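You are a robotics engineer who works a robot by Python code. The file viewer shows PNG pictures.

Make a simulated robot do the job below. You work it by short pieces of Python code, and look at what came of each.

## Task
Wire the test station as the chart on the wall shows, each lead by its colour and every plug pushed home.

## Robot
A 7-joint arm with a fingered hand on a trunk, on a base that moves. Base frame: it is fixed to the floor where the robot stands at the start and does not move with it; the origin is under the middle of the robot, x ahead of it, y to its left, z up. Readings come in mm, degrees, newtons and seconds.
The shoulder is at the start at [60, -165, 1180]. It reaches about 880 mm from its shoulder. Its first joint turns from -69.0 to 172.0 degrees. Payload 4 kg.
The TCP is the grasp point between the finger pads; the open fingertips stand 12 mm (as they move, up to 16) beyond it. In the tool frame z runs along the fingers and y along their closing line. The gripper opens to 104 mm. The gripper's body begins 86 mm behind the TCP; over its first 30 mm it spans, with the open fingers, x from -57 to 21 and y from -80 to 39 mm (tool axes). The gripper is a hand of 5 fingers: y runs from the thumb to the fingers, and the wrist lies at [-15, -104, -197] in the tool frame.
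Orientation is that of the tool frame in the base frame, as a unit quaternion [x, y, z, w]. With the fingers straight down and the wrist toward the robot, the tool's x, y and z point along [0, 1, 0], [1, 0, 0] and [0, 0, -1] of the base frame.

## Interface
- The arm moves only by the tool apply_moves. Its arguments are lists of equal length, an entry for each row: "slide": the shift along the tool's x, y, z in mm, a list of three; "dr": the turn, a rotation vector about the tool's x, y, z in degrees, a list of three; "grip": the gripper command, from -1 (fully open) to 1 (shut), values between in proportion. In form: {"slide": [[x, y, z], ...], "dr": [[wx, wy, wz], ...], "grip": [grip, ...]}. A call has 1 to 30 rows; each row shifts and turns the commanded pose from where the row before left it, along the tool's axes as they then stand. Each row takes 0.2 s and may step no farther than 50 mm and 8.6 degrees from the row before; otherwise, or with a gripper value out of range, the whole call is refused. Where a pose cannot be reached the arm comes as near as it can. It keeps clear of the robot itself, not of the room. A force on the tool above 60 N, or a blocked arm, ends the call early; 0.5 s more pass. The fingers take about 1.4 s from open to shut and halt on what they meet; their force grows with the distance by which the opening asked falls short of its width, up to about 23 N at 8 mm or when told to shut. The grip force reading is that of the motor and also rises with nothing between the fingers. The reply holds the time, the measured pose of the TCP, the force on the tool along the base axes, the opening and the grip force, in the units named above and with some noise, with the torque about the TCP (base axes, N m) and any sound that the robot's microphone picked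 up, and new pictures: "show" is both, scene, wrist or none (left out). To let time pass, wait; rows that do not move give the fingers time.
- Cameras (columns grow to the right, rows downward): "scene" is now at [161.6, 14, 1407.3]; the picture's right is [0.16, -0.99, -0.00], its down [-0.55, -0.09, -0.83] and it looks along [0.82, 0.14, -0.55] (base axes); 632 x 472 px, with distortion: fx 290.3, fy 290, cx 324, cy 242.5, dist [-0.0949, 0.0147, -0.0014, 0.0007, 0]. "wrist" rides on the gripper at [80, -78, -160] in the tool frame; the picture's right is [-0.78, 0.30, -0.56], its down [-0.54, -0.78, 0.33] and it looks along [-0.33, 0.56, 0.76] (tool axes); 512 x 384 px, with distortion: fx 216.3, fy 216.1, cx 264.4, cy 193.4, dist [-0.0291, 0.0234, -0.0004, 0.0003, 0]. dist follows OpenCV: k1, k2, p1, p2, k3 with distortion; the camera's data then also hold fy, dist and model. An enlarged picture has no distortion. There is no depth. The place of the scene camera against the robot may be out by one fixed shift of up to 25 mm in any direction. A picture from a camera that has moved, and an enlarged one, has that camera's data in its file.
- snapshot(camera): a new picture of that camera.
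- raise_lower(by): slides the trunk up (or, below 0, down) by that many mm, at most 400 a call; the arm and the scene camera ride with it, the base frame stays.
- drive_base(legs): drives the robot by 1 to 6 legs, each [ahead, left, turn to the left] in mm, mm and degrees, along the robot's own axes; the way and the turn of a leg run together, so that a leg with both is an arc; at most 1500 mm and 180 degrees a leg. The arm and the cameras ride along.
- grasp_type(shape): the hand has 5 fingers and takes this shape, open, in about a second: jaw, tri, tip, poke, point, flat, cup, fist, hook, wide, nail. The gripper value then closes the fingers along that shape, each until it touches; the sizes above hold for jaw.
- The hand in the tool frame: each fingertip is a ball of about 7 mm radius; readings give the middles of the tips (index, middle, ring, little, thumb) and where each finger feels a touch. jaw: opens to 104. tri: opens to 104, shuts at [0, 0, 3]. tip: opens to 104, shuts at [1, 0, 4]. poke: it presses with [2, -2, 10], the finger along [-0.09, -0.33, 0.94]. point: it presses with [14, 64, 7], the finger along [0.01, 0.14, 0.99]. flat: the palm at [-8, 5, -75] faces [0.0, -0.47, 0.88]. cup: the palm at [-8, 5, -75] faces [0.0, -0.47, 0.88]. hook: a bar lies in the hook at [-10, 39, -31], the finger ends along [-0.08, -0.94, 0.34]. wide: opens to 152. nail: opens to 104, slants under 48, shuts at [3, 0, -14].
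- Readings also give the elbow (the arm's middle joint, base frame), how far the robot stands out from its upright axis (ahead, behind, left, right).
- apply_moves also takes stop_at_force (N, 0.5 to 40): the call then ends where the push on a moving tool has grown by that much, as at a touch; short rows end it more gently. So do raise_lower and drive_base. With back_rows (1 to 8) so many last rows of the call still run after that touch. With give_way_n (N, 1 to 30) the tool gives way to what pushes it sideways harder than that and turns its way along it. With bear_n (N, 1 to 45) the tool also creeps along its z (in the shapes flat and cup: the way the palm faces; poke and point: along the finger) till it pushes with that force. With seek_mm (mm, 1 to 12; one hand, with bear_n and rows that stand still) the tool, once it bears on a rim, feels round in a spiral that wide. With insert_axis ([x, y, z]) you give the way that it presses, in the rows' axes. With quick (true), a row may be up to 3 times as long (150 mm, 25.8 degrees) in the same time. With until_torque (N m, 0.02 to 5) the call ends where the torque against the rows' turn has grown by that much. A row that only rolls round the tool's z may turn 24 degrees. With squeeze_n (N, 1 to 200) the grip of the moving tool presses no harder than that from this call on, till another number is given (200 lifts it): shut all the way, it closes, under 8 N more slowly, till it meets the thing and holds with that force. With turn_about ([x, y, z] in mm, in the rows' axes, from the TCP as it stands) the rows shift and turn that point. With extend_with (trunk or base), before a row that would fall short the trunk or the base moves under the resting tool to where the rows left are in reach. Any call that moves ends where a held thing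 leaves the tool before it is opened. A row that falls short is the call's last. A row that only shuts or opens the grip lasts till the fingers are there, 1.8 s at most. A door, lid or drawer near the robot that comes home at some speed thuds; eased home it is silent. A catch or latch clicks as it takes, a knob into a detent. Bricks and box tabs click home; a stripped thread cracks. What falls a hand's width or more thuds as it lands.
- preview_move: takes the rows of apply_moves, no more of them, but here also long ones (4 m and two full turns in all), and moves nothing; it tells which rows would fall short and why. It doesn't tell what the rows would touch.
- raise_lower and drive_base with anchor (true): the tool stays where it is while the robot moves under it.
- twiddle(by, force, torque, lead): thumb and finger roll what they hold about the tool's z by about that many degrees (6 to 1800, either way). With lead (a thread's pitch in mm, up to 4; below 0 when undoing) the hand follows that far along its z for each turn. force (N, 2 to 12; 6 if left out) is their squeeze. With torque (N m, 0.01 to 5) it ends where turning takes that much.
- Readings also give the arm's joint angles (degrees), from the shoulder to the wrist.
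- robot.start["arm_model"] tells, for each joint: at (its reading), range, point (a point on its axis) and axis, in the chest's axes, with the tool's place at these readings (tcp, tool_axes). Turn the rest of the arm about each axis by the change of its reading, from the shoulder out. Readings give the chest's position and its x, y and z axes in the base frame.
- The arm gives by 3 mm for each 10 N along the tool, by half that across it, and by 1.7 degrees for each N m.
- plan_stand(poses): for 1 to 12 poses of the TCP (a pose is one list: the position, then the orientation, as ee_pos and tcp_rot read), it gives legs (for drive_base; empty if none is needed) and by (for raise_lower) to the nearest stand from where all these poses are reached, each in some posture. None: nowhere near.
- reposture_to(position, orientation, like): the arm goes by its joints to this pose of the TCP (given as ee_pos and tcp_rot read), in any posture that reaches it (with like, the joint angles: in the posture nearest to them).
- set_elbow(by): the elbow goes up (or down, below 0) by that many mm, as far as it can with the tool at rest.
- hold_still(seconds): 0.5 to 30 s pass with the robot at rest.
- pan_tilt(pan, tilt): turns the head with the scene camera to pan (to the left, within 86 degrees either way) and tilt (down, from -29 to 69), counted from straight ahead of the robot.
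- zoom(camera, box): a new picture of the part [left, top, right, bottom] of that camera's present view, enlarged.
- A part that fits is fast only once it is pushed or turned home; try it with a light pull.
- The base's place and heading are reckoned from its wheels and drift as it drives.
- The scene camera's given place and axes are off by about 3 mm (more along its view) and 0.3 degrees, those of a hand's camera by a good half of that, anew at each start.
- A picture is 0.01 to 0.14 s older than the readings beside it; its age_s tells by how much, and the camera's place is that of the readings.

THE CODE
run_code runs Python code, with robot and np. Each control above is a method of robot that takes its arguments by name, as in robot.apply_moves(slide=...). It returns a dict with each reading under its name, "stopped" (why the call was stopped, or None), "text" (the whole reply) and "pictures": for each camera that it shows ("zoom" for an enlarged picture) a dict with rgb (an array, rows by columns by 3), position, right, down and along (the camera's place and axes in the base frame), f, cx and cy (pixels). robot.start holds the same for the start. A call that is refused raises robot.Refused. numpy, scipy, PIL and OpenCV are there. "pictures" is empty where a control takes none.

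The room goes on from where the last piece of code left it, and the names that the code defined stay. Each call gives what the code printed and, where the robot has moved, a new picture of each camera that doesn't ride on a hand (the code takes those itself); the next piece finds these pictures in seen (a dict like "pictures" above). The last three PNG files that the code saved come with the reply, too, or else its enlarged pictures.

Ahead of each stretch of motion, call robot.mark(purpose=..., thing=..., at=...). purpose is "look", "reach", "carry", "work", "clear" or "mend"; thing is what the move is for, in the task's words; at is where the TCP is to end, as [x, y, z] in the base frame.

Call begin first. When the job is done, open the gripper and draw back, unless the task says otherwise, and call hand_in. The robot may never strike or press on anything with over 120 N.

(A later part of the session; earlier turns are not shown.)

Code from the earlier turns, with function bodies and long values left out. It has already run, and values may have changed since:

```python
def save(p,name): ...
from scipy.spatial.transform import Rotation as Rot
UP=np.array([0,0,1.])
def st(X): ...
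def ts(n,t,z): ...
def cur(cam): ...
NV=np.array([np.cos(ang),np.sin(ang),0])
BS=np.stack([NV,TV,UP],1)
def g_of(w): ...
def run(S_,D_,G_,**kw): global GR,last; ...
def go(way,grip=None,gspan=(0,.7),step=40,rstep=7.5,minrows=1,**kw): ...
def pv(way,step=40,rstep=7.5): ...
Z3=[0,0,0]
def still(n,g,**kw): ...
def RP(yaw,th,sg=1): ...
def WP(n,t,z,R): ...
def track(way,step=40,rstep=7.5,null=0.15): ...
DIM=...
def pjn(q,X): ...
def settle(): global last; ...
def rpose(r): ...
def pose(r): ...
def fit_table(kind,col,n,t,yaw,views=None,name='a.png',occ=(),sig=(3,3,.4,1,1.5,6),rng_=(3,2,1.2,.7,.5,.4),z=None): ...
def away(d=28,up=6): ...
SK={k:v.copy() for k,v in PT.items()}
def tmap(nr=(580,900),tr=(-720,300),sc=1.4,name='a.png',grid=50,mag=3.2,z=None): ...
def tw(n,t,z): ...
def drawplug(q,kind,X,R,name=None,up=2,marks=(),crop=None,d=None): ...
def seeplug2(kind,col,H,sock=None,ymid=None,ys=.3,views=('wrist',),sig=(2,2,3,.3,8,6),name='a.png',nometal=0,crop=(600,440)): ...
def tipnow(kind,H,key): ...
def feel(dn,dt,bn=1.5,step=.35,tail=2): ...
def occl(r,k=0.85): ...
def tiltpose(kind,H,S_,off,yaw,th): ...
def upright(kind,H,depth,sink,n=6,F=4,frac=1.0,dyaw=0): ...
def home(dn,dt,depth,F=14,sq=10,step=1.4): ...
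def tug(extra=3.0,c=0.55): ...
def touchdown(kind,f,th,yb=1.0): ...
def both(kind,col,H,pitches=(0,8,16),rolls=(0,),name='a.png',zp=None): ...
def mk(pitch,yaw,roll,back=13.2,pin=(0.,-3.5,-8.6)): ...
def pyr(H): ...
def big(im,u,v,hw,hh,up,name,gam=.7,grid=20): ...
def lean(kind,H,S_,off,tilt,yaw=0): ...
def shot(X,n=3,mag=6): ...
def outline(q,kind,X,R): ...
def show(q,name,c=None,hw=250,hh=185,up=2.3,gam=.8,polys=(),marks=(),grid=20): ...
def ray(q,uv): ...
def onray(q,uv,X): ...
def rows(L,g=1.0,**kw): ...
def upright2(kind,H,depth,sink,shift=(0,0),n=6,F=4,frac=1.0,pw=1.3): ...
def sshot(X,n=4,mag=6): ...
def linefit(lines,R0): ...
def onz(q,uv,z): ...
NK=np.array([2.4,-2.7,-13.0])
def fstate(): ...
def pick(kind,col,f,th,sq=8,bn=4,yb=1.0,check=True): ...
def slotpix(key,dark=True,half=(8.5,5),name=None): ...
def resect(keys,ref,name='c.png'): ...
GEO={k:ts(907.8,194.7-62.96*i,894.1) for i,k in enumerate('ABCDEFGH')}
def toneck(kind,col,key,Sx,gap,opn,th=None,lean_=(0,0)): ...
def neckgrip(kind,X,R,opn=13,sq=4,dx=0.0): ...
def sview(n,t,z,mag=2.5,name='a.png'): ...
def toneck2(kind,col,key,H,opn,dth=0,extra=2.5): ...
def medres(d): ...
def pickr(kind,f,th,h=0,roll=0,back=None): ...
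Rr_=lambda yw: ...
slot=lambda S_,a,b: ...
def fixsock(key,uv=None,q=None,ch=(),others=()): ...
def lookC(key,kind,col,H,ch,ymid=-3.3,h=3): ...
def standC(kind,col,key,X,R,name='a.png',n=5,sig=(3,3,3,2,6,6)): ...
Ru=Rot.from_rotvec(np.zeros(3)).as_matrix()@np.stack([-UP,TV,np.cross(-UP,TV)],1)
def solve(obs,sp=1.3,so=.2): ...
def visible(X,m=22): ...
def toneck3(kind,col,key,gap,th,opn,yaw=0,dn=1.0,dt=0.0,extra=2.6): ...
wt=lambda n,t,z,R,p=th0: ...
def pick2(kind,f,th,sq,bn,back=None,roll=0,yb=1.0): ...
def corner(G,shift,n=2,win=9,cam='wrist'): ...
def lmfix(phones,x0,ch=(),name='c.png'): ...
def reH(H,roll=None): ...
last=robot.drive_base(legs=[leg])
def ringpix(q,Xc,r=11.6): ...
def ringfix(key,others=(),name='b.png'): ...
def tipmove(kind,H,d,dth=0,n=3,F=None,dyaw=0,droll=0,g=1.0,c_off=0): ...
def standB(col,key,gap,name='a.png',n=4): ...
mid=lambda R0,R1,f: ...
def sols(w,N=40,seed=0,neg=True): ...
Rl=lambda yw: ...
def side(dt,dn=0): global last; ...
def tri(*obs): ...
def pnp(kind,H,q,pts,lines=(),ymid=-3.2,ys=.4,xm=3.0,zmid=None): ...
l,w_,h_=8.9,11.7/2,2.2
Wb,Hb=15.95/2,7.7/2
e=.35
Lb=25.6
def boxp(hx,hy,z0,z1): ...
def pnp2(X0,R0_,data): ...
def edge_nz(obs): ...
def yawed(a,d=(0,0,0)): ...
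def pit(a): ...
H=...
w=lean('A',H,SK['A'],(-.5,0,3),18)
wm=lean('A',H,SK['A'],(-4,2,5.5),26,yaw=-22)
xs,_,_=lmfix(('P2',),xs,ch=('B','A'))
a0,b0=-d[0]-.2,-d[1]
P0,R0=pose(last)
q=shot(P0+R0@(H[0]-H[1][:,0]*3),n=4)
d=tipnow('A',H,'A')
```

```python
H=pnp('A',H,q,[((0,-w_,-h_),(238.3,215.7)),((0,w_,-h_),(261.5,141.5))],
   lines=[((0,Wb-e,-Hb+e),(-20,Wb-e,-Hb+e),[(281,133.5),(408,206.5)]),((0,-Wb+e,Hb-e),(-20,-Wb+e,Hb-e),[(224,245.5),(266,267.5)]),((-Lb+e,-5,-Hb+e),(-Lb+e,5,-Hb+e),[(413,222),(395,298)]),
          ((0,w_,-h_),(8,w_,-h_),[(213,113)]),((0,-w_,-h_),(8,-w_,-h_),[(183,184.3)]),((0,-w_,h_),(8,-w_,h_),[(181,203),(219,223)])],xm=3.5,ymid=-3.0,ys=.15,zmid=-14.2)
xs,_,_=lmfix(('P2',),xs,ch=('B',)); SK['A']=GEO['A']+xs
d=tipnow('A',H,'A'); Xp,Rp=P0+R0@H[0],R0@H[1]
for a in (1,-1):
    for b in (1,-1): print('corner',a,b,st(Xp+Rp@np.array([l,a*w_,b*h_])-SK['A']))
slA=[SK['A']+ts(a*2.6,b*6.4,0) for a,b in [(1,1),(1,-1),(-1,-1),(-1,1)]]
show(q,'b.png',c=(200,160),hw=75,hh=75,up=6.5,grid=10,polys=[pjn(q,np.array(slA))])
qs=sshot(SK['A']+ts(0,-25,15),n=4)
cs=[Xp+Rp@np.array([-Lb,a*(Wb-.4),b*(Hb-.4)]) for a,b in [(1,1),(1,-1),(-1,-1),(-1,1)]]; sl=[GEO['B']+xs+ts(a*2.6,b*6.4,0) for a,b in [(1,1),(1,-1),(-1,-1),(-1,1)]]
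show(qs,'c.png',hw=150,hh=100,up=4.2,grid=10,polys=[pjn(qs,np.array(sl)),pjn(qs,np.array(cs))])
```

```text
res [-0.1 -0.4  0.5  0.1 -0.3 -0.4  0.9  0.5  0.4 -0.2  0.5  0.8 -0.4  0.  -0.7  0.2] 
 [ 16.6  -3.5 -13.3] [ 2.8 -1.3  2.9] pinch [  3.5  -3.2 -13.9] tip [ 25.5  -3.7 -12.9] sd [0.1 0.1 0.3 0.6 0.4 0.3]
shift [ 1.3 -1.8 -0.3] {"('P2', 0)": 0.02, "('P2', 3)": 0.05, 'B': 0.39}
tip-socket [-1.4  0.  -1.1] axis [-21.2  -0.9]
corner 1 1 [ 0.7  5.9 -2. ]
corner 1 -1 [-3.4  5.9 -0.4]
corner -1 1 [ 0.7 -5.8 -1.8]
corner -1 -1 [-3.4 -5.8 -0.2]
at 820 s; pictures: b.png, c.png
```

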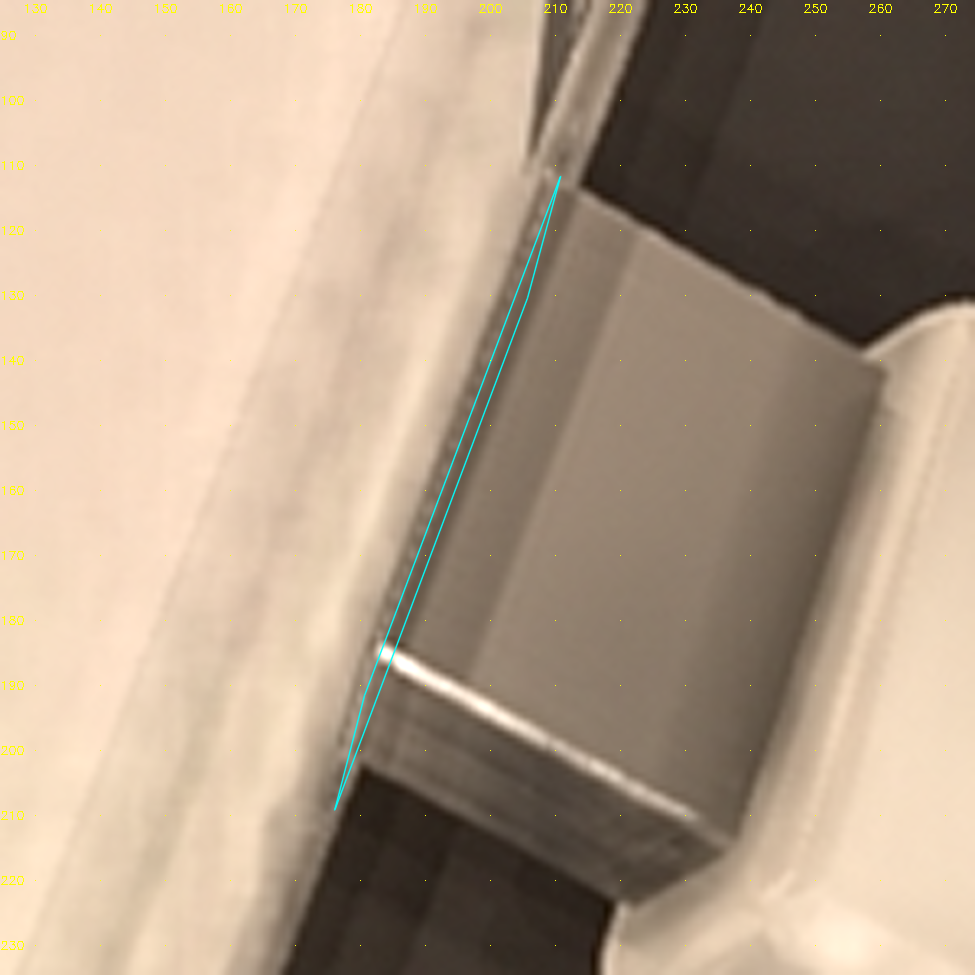

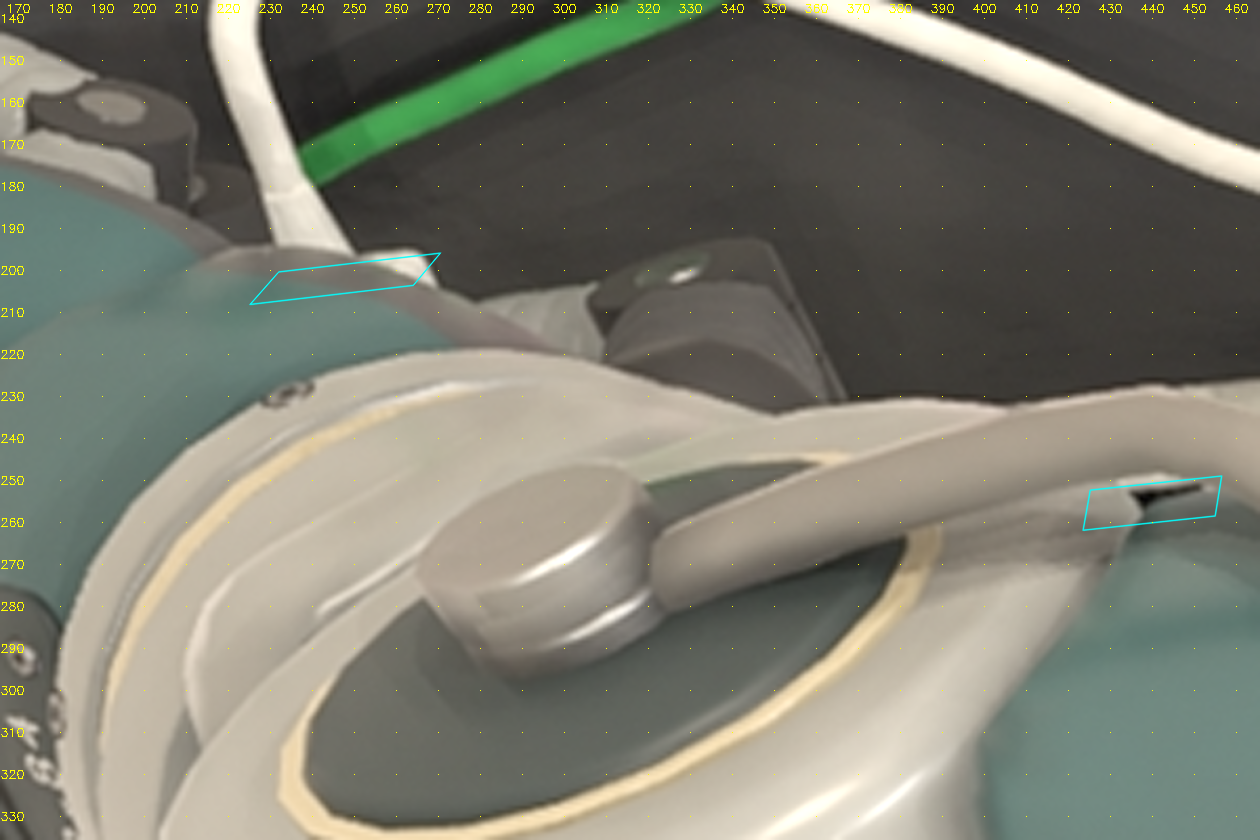

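```python
def tiprows(kind,H,D,TH,c_off=0):
    P,Rh=pose(last); c=P+Rh@(H[0]+H[1][:,0]*(DIM[kind]['l']-c_off)); z=Rh[:,2].copy(); z[2]=0; z/=np.linalg.norm(z); y=np.cross(UP,z); PP=[P];RR=[Rh]
    for d,th in zip(D,TH):
        Q=Rot.from_rotvec(y*np.radians(th)).as_matrix(); PP.append(c+Q@(P-c)+BS@np.array(d,float)); RR.append(Q@Rh)
    n=len(D); return [RR[i].T@(PP[i+1]-PP[i]) for i in range(n)],[np.degrees(Rot.from_matrix(RR[i].T@RR[i+1]).as_rotvec()) for i in range(n)]
D=[(.8,0,0),(1.3,0,0),(1.4,0,0),(1.3,0,0),(.6,0,0),(-.4,0,0),(-1.4,0,0),(-2.4,0,0),(-3.2,0,0),(-3.2,0,0)]
TH=[-1,-3,-5,-7,-8.5,-8.5,-8.5,-8.5,-8.5,-8.5]
S_,D_=tiprows('A',H,D,TH,c_off=.5)
run(S_,D_,[1]*len(S_),bear_n=2.0,insert_axis=(pose(last)[1].T@-UP).tolist()); fstate()
P0,R0=pose(last); q=shot(SK['A']+UP*16,n=4); print('cam',st(q['position']))
drawplug(q,'A',SK['A']+UP*6.5,Ru,'a.png',up=4,crop=(1400,880),marks=[SK['A']])
qs=sshot(SK['A']+ts(0,-25,15),n=4); cu=[SK['A']+ts(b*(Hb-.4),a*(Wb-.4),6.5+Lb) for a,b in [(1,1),(1,-1),(-1,-1),(-1,1)]]
show(qs,'c.png',hw=150,hh=100,up=4.2,grid=10,polys=[pjn(qs,np.array(sl)),pjn(qs,np.array(cu))])
```

```text
t 822.2 tcp [926.9 195.9 913.1] F [ 0.3 -0.1  1.3] w 10.7 ff 6.5 q [60, 2, -91, 72, -24, -43, 15] stopped None
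   | touch: [[4.6, 7.1, -14.4], -, -, -, [3.5, -8.7, -15.6]]
   | joints allow a turn about the tool's z of: [70.0, -90.0]
[] touch [[4.6, 7.1, -14.4], [3.5, -8.7, -15.6]] tips [4.3, 12.2, -14.5] [3.5, -14.0, -14.7] w 10.7 ff 6.5
cam [756.8 107.3 877.5]
at 822 s; pictures: scene, a.png, c.png
```

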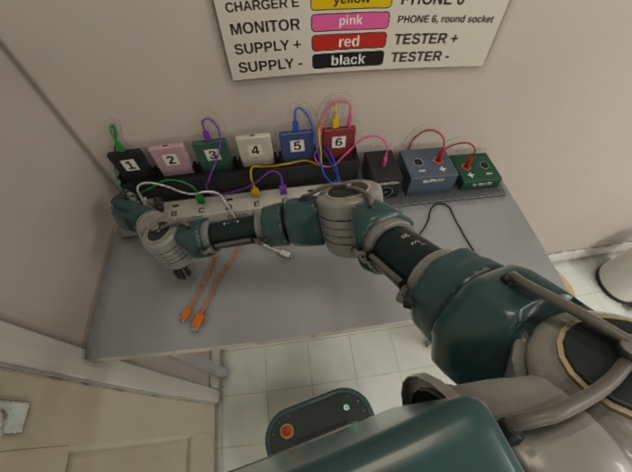

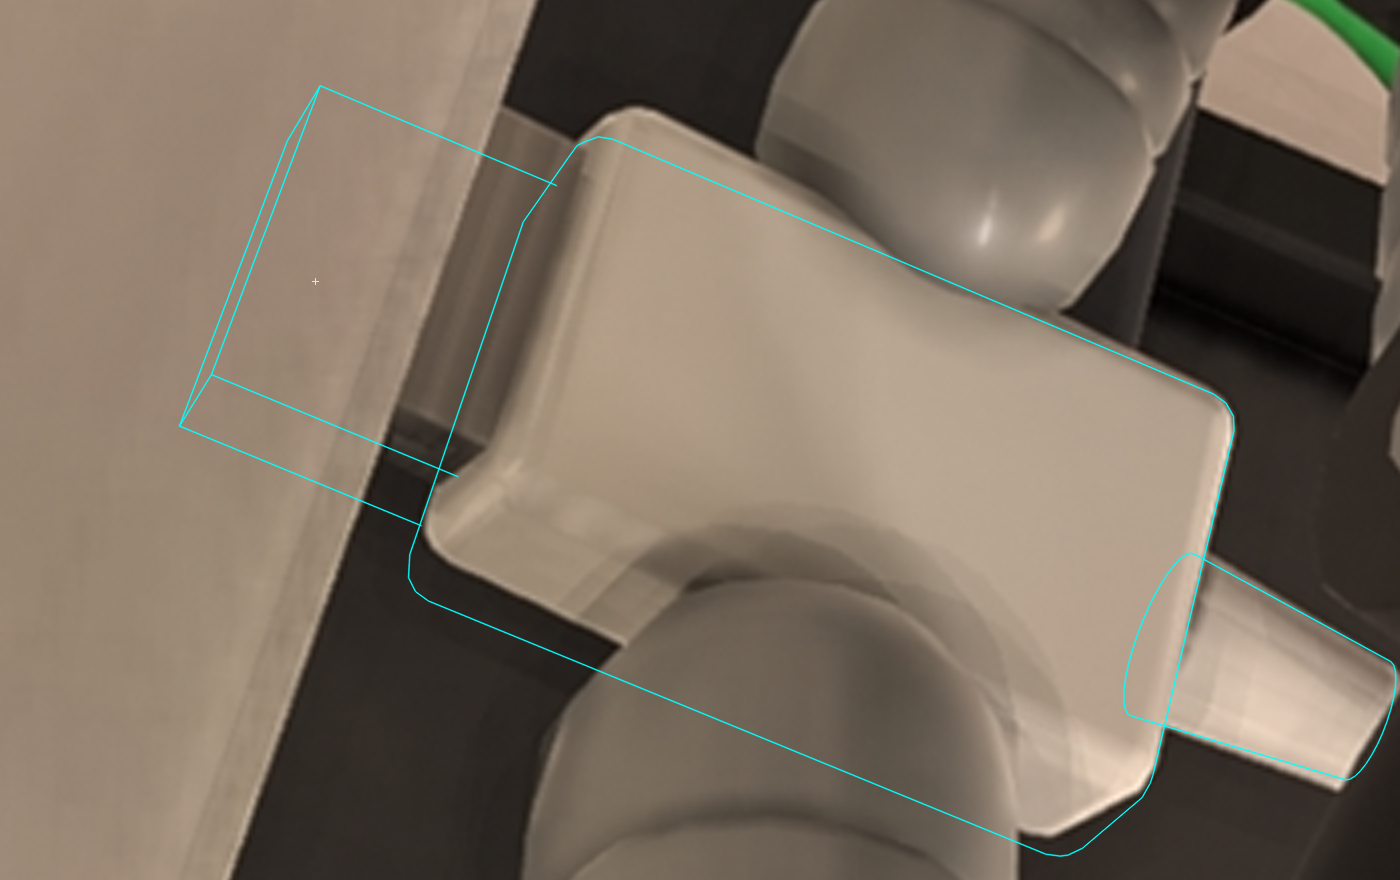

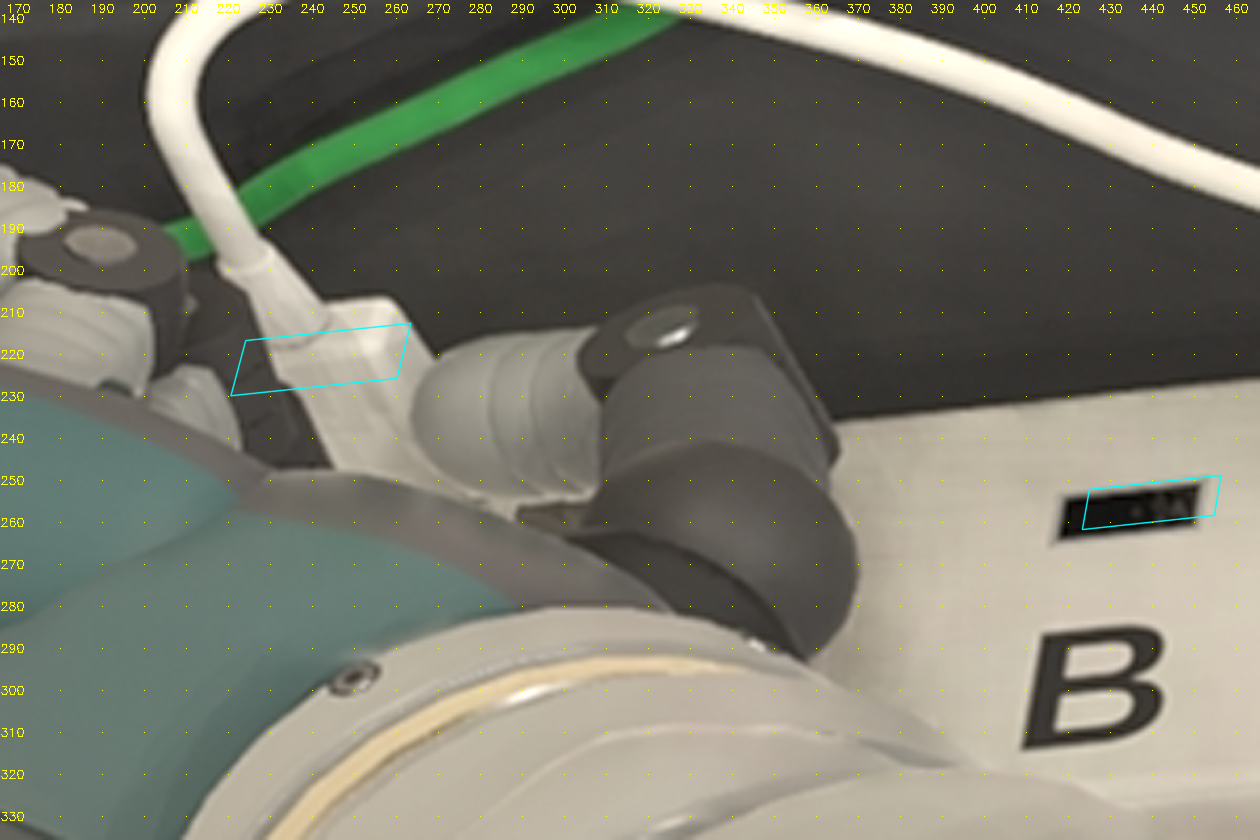

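```python
Rr=rpose(last)[1]
rows([(-1.1,-.1,-.1),(-1.0,-.1,-.3),(0,0,-.7),(0,0,-.9),(0,0,-.9),(0,0,-.9),(0,0,-.9),(0,0,-.9)],stop_at_force=5.5,squeeze_n=13); settle(); fstate()
P0,R0=pose(last); q=shot(SK['A']+UP*16,n=4); print('cam',st(q['position']))
drawplug(q,'A',SK['A']+UP*5,Ru,'a.png',up=4,crop=(1400,880),marks=[SK['A']])
qs=sshot(SK['A']+ts(0,-25,15),n=4); cu=[SK['A']+ts(b*(Hb-.4),a*(Wb-.4),5+Lb) for a,b in [(1,1),(1,-1),(-1,-1),(-1,1)]]
show(qs,'c.png',hw=150,hh=100,up=4.2,grid=10,polys=[pjn(qs,np.array(sl)),pjn(qs,np.array(cu))])
```

```text
t 824.2 tcp [924.2 195.7 910.7] F [1.2 0.1 7.4] w 9.5 ff 13.0 q [59, 2, -91, 72, -24, -43, 15] stopped None
   | touch: [[4.3, 6.8, -12.0], -, -, -, [1.6, -9.6, -13.8]]
   | joints allow a turn about the tool's z of: [70.0, -90.0]
['mean force: [0.8, 0.71, 7.53]'] touch [[3.8, 7.4, -12.6], [1.8, -9.4, -14.0]] tips [3.2, 12.2, -12.6] [1.3, -13.7, -15.1] w 9.5 ff 13.1
cam [754.2 106.8 875.1]
at 825 s; pictures: scene, a.png, c.png
```

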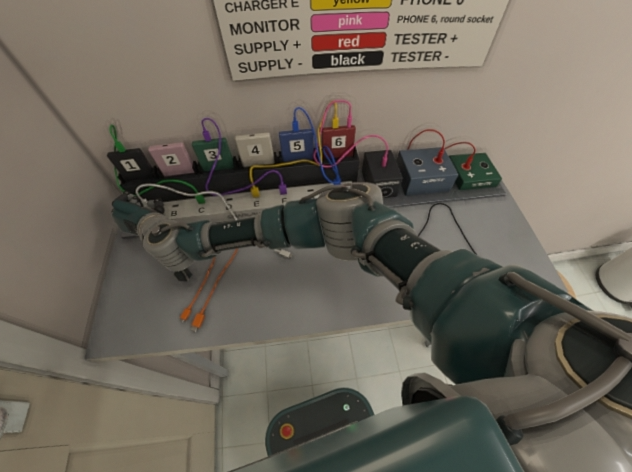

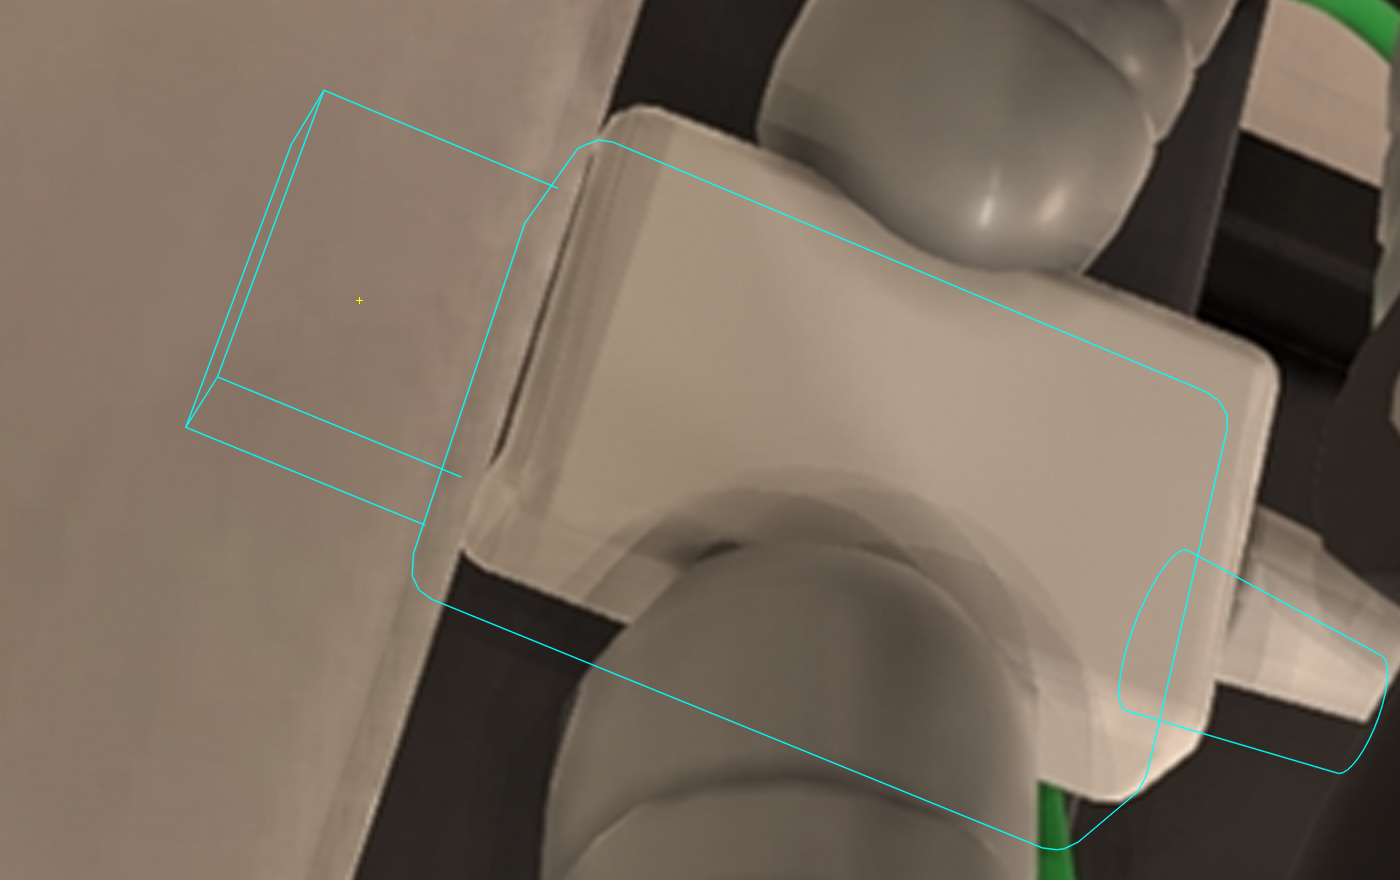

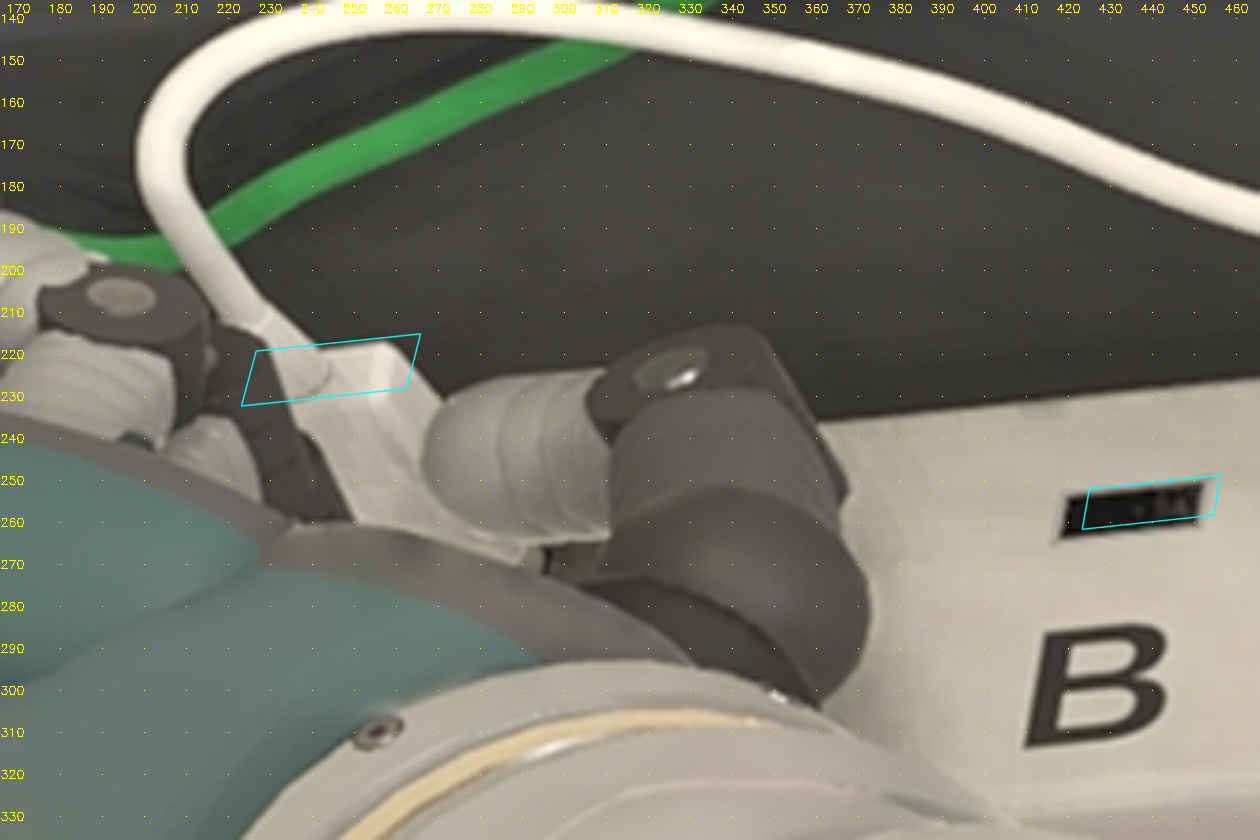

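```python
toneck3('A','white','A',4.7,23,22,dn=-.5,dt=1.2,extra=2.6); fstate()
xs,_,_=lmfix(('P2',),xs,ch=('B',)); SK['A']=GEO['A']+xs
X,R=standC('A','white','A',SK['A']+UP*4.7,Ru,sig=(2,2,2,1.5,2.5,2.5))
```

```text
t 827.4 tcp [925.5 195.4 927. ] F [ 0.1 -0.5  0.8] w 22.5 ff 0.2 q [63, 1, -90, 74, -8, -48, 8] stopped None
   | joints allow a turn about the tool's z of: [80.0, -90.0]
['mean force: [0.06, -0.18, 0.25]'] touch [] tips [1.7, 18.9, -13.0] [2.3, -18.7, -14.8] w 22.5 ff 0.1
shift [ 0.1 -0.9  0.2] {"('P2', 0)": 0.08, "('P2', 3)": 1.19, 'B': 0.15}
fit d [-0.3  0.5 -0.1 -0.5 -0.5 -0.5] n 112 med 0.27 px
A tip [-0.1  0.4 -3.9] axis n,t [ 0.5 -0.5] yaw 0.5 | neck-socket [-0.4  0.7 36.9] neck-NK in tool [-0.5  0.3 -1.7]
at 828 s; pictures: scene, c.png, a.png
```

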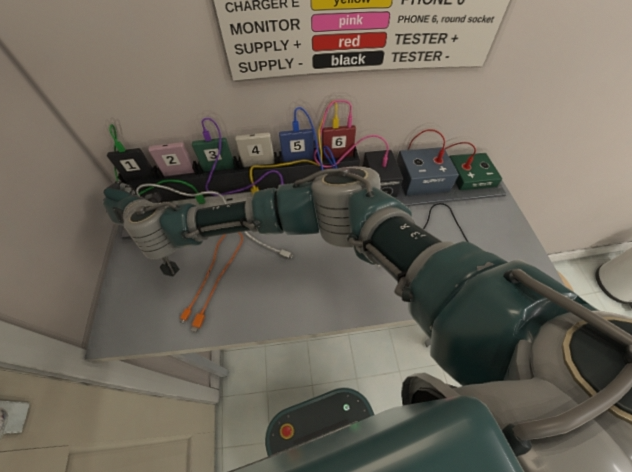

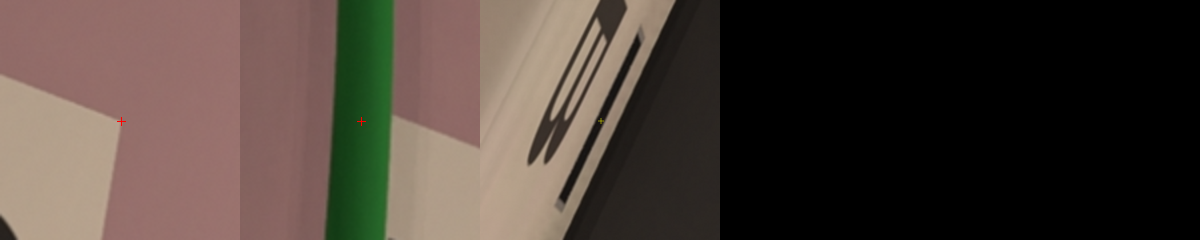

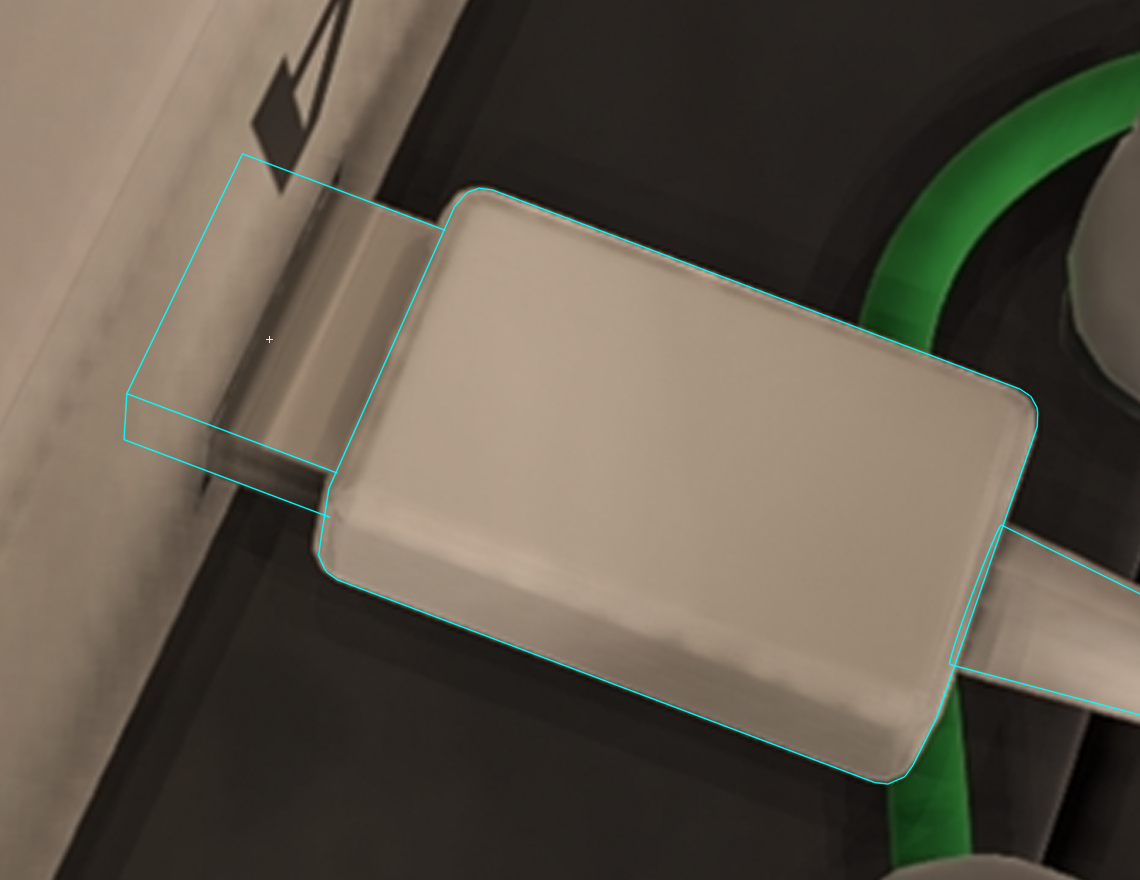

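```python
robot.mark(purpose='work',thing='white plug in CHARGER A',at=(pose(last)[0]-UP*8).tolist())
P0,R0=pose(last); d=R0.T@(X-R[:,0]*(DIM['A']['L']+6.3)-P0)-NK+[-2.6,0,0.9]; print(d)
run([d,Z3],[Z3]*2,[g_of(16),1.0],squeeze_n=4); settle(); fstate()
```

```text
[-3.1  0.3 -0.8]
t 829.6 tcp [925.5 194.  929.5] F [0.9 0.1 1.5] w 0.8 ff 3.5 q [63, 1, -90, 74, -8, -48, 8] stopped None
   | touch: [[5.6, 0.7, -12.4], -, -, -, [2.2, -4.9, -14.1]]
   | joints allow a turn about the tool's z of: [80.0, -90.0]
['mean force: [0.34, 0.64, 1.2]'] touch [[6.0, 2.1, -12.4], [3.1, -5.3, -14.3]] tips [4.5, 4.9, -12.7] [3.3, -11.3, -14.8] w 0.6 ff 3.5
at 830 s; pictures: scene
```

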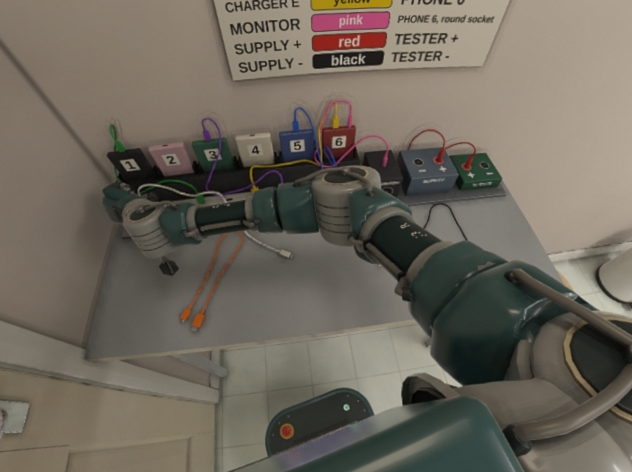

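```python
r=home(0,.3,17.5,F=15,sq=7,step=1.5)
if 'snap' in r['text']:
    rows([(0,0,1.3)]*3,stop_at_force=5.5); fstate()
    robot.mark(purpose='clear',thing='white plug in CHARGER A',at=away(45,10)[0].tolist())
    still(2,g_of(20))
X,R=standC('A','white','A',SK['A']+UP*.3,Ru,sig=(2,2,2,1.5,2.5,2.5))
tmap((590,900),(-420,300),sc=1.8,name='c.png',grid=50,mag=4)
```

```text
t 833.4 tcp [927.  196.8 923.6] F [ 0.8 -0.4  4.1] w 0.7 ff 7.2 q [62, 1, -90, 73, -10, -46, 8] stopped stopped in row 13: the force on the tool changed by as much as was asked; the commanded pose now lies on the row's line, as far along as the tool got
   | touch: [[6.3, 1.2, -12.9], -, -, -, [1.8, -4.6, -15.3]]
   | joints allow a turn about the tool's z of: [80.0, -80.0]
   | heard: snap
   | stopped in row 13: the force on the tool changed by as much as was asked; the commanded pose now lies on the row's line, as far along as the tool got
t 834.5 tcp [927.7 194.8 924. ] F [-0.1  1.2 -0.4] w 0.0 ff 2.8 q [62, 1, -90, 74, -9, -47, 8] stopped None
   | touch: [[5.5, 0.2, -12.9], -, -, -, [2.1, -4.9, -13.6]]
   | joints allow a turn about the tool's z of: [80.0, -80.0]
[] touch [[5.5, 0.2, -12.9], [2.1, -4.9, -13.6]] tips [4.1, 4.5, -12.7] [3.5, -10.4, -14.5] w 0.0 ff 2.8
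t 835.6 tcp [926.6 195.9 924.6] F [-0.2  0.7  1. ] w 20.7 ff 0.1 q [62, 1, -90, 74, -9, -47, 8] stopped None
   | mean force: [-0.29, 0.3, -0.42]
   | joints allow a turn about the tool's z of: [80.0, -80.0]
fit d [ 1.2  1.2 -0.1 -0.7  0.2  0.9] n 112 med 0.35 px
A tip [-0.1  1.4 -9.8] axis n,t [-0.2  0.9] yaw 0.7 | neck-socket [-0.   0.8 31. ] neck-NK in tool [ 2.6 -0.6 -0.8]
at 836 s; pictures: scene, a.png, c.png
```

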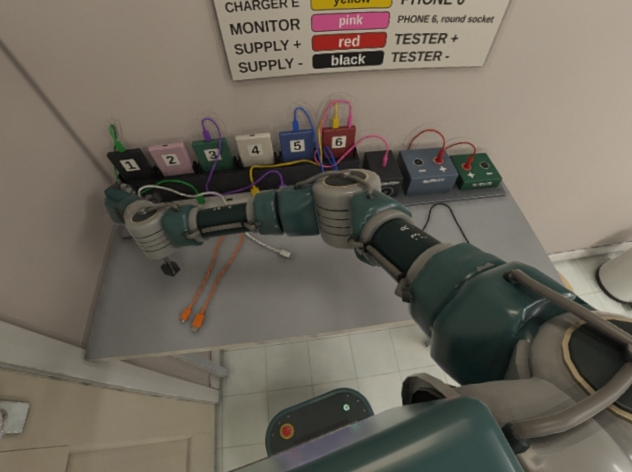

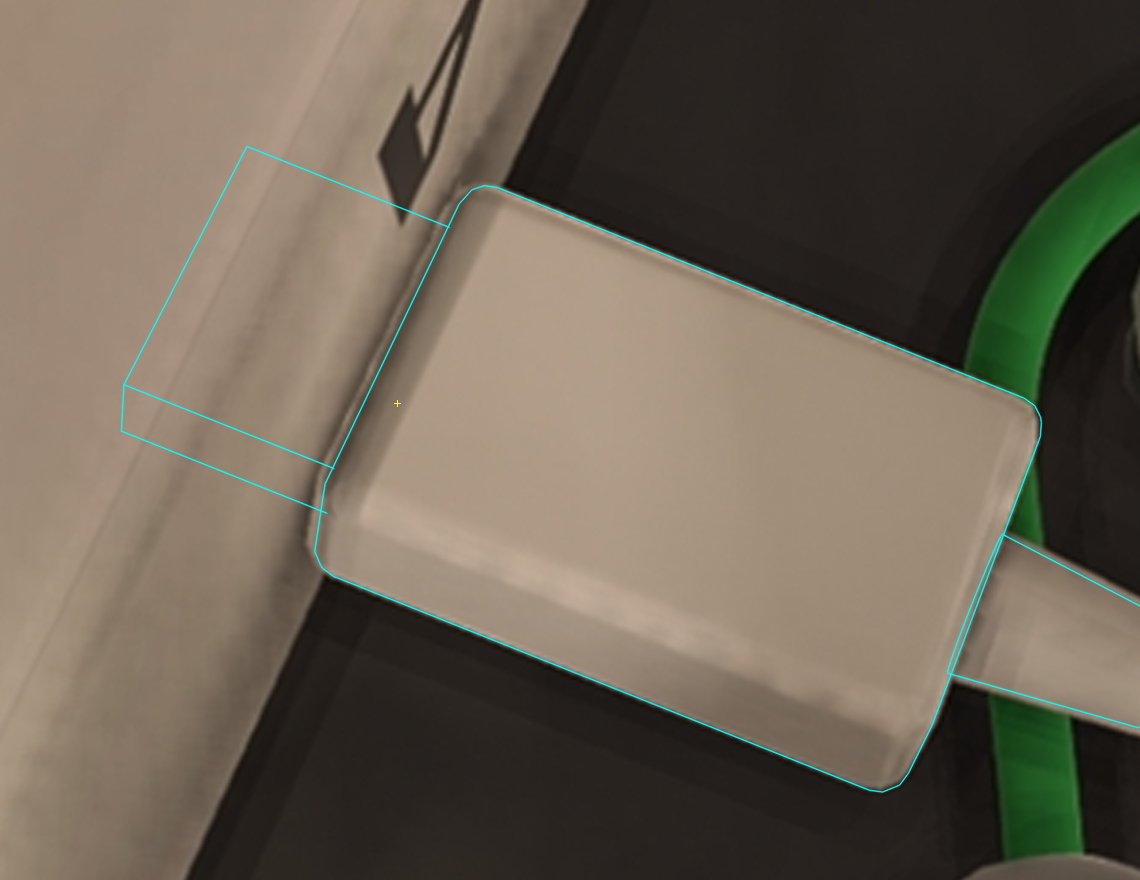

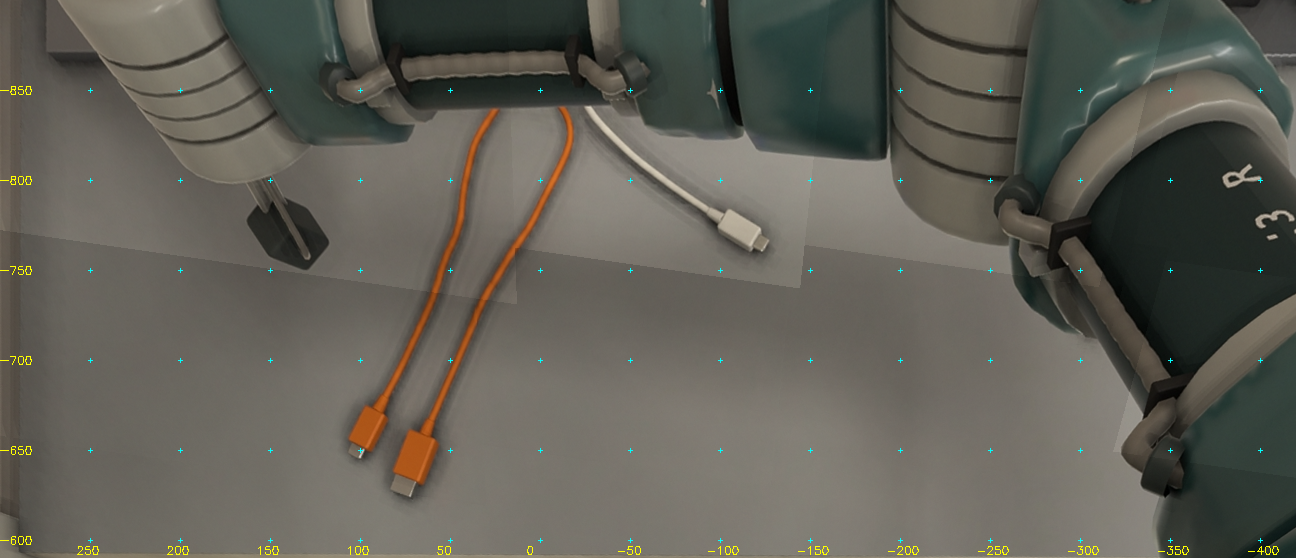

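```python
fC=fit_table('C','white',766.5,-119,238,sig=(3,3,.4,1,1.5,6))
w=pickr('C',fC,6,30,roll=0,back=14.5); P,R=pose(last)
way=[away(48,12),(ts(800,110,975),mid(R,w[1],.3)),(ts(775,-50,955),mid(R,w[1],.8)),w]
Hn=(np.array([17,-3.2,-10.5]),mk(5,0,0)[1]); SK['P2']=GEO['P2']+xs
way2=[WP(785,-70,960,RP(230,2)),WP(850,40,1070,RP(200,-30)),lean('C',Hn,SK['P2'],(-10,0,22),22)]
track(way+way2); pv(way+way2)
```

```text
fit d [ 0.9  0.6 -0.   0.1  0.4  0.3] n 132 med 0.26 px
white C [ 766.5 -120.1  854.5] yaw 238.3 pitch -0.4 roll 0.1
0 [927. 196. 925.] [ 61.   1. -88.  73. -10. -46.   7.] e0 0 wr [ 751.   91. 1015.] el [ 707. -222. 1063.]
3 [847. 177. 952.] [ 61.   7. -85.  94.   3. -57.  -5.] e0 0 wr [ 692.   65. 1068.] el [ 712. -255. 1062.]
6 [797.  99. 975.] [ 68.  21. -81. 110.  39. -60. -21.] e0 0 wr [ 705.  -17. 1142.] el [ 734. -334. 1107.]
9 [783.  22. 969.] [ 72.  32. -79. 110.  76. -60. -46.] e0 0 wr [ 763.  -77. 1169.] el [ 731. -395. 1140.]
12 [775. -51. 955.] [ 72.  36. -77. 100. 101. -75. -69.] e0 0 wr [ 828. -115. 1162.] el [ 724. -418. 1142.]
15 [ 774. -103.  880.] [ 66.  34. -80.  85. 108. -86. -85.] e0 0 wr [ 879. -133. 1075.] el [ 718. -408. 1112.]
18 [794. -43. 978.] [ 73.  34. -74.  93. 107. -78. -68.] e0 0 wr [ 863. -115. 1178.] el [ 730. -405. 1146.]
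21 [ 831.   13. 1044.] [ 77.  32. -71.  99.  93. -65. -51.] e0 0 wr [ 831.  -99. 1237.] el [ 737. -398. 1166.]
24 [ 878.   63. 1059.] [ 77.  28. -74. 101.  66. -54. -33.] e0 0 wr [ 803.  -64. 1227.] el [ 743. -373. 1164.]
27 [ 949.  100. 1056.] [ 73.  20. -75.  94.  32. -51. -20.] e0 0 wr [ 803.  -14. 1182.] el [ 744. -325. 1136.]
29 [ 983.  113. 1054.] [ 70.  15. -74.  87.  18. -49. -16.] e0 0 wr [ 814.    9. 1156.] el [ 739. -300. 1116.]
29 rows: every row is in reach
fingertips at the last pose, as now bent (base frame): [[894.0, 397.0, 1060.0], [877.0, 369.0, 1085.0], [878.0, 367.0, 1103.0], [877.0, 365.0, 1116.0], [903.0, 362.0, 1060.0]]
at 836 s; pictures: scene, a.png
```

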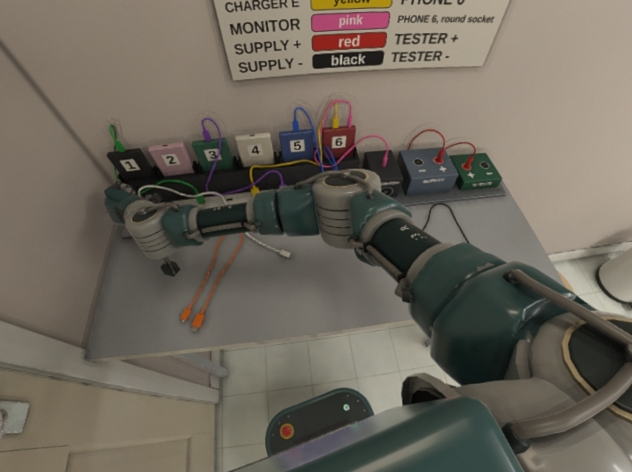

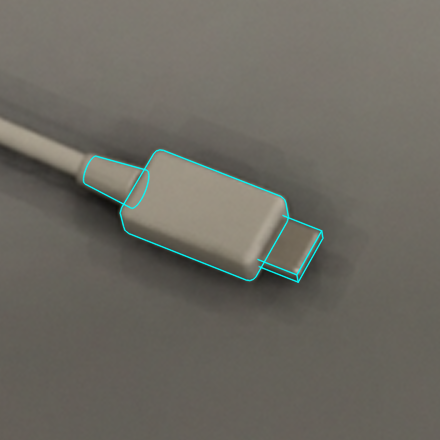

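```python
w=pickr('C',fC,5,30,roll=2,back=14.5); P,R=pose(last)
robot.mark(purpose='reach',thing='white lead, small plug',at=pickr('C',fC,5,0,roll=2,back=14.5)[0].tolist())
way=[away(48,12),(ts(800,110,975),mid(R,w[1],.3)),(ts(775,-50,955),mid(R,w[1],.8)),w]
go(way,grip=g_of(21),gspan=(.3,.8)); settle(); print('elbow',st(last['elbow']))
fC2=fit_table('C','white',*fC,views=['wrist'],occ=occl(last),sig=(3,3,.4,1,1.0,5)); save(cur('wrist'),'b.png')
sview(930,-130,1000,2.2,'c.png')
```

```text
t 839.6 tcp [ 773.4 -105.7  876.6] F [ 0.1 -0.   0.7] w 20.7 ff 0.1 q [73, 34, -91, 87, 112, -81, -86] stopped None
   | joints allow a turn about the tool's z of: [220.0, -110.0]
   rows 14 err [0.1 0.2 2.7] [-0.3 -0.   0.1]
elbow [ 727.2 -407.2 1141.3]
fit d [-1.5  2.3 -0.1  0.7 -0.5 -0.2] n 100 med 0.26 px
white C [ 769.3 -120.   854.5] yaw 238.1 pitch 0.5 roll 0.7
at 840 s; pictures: scene, a.png, b.png, c.png
```

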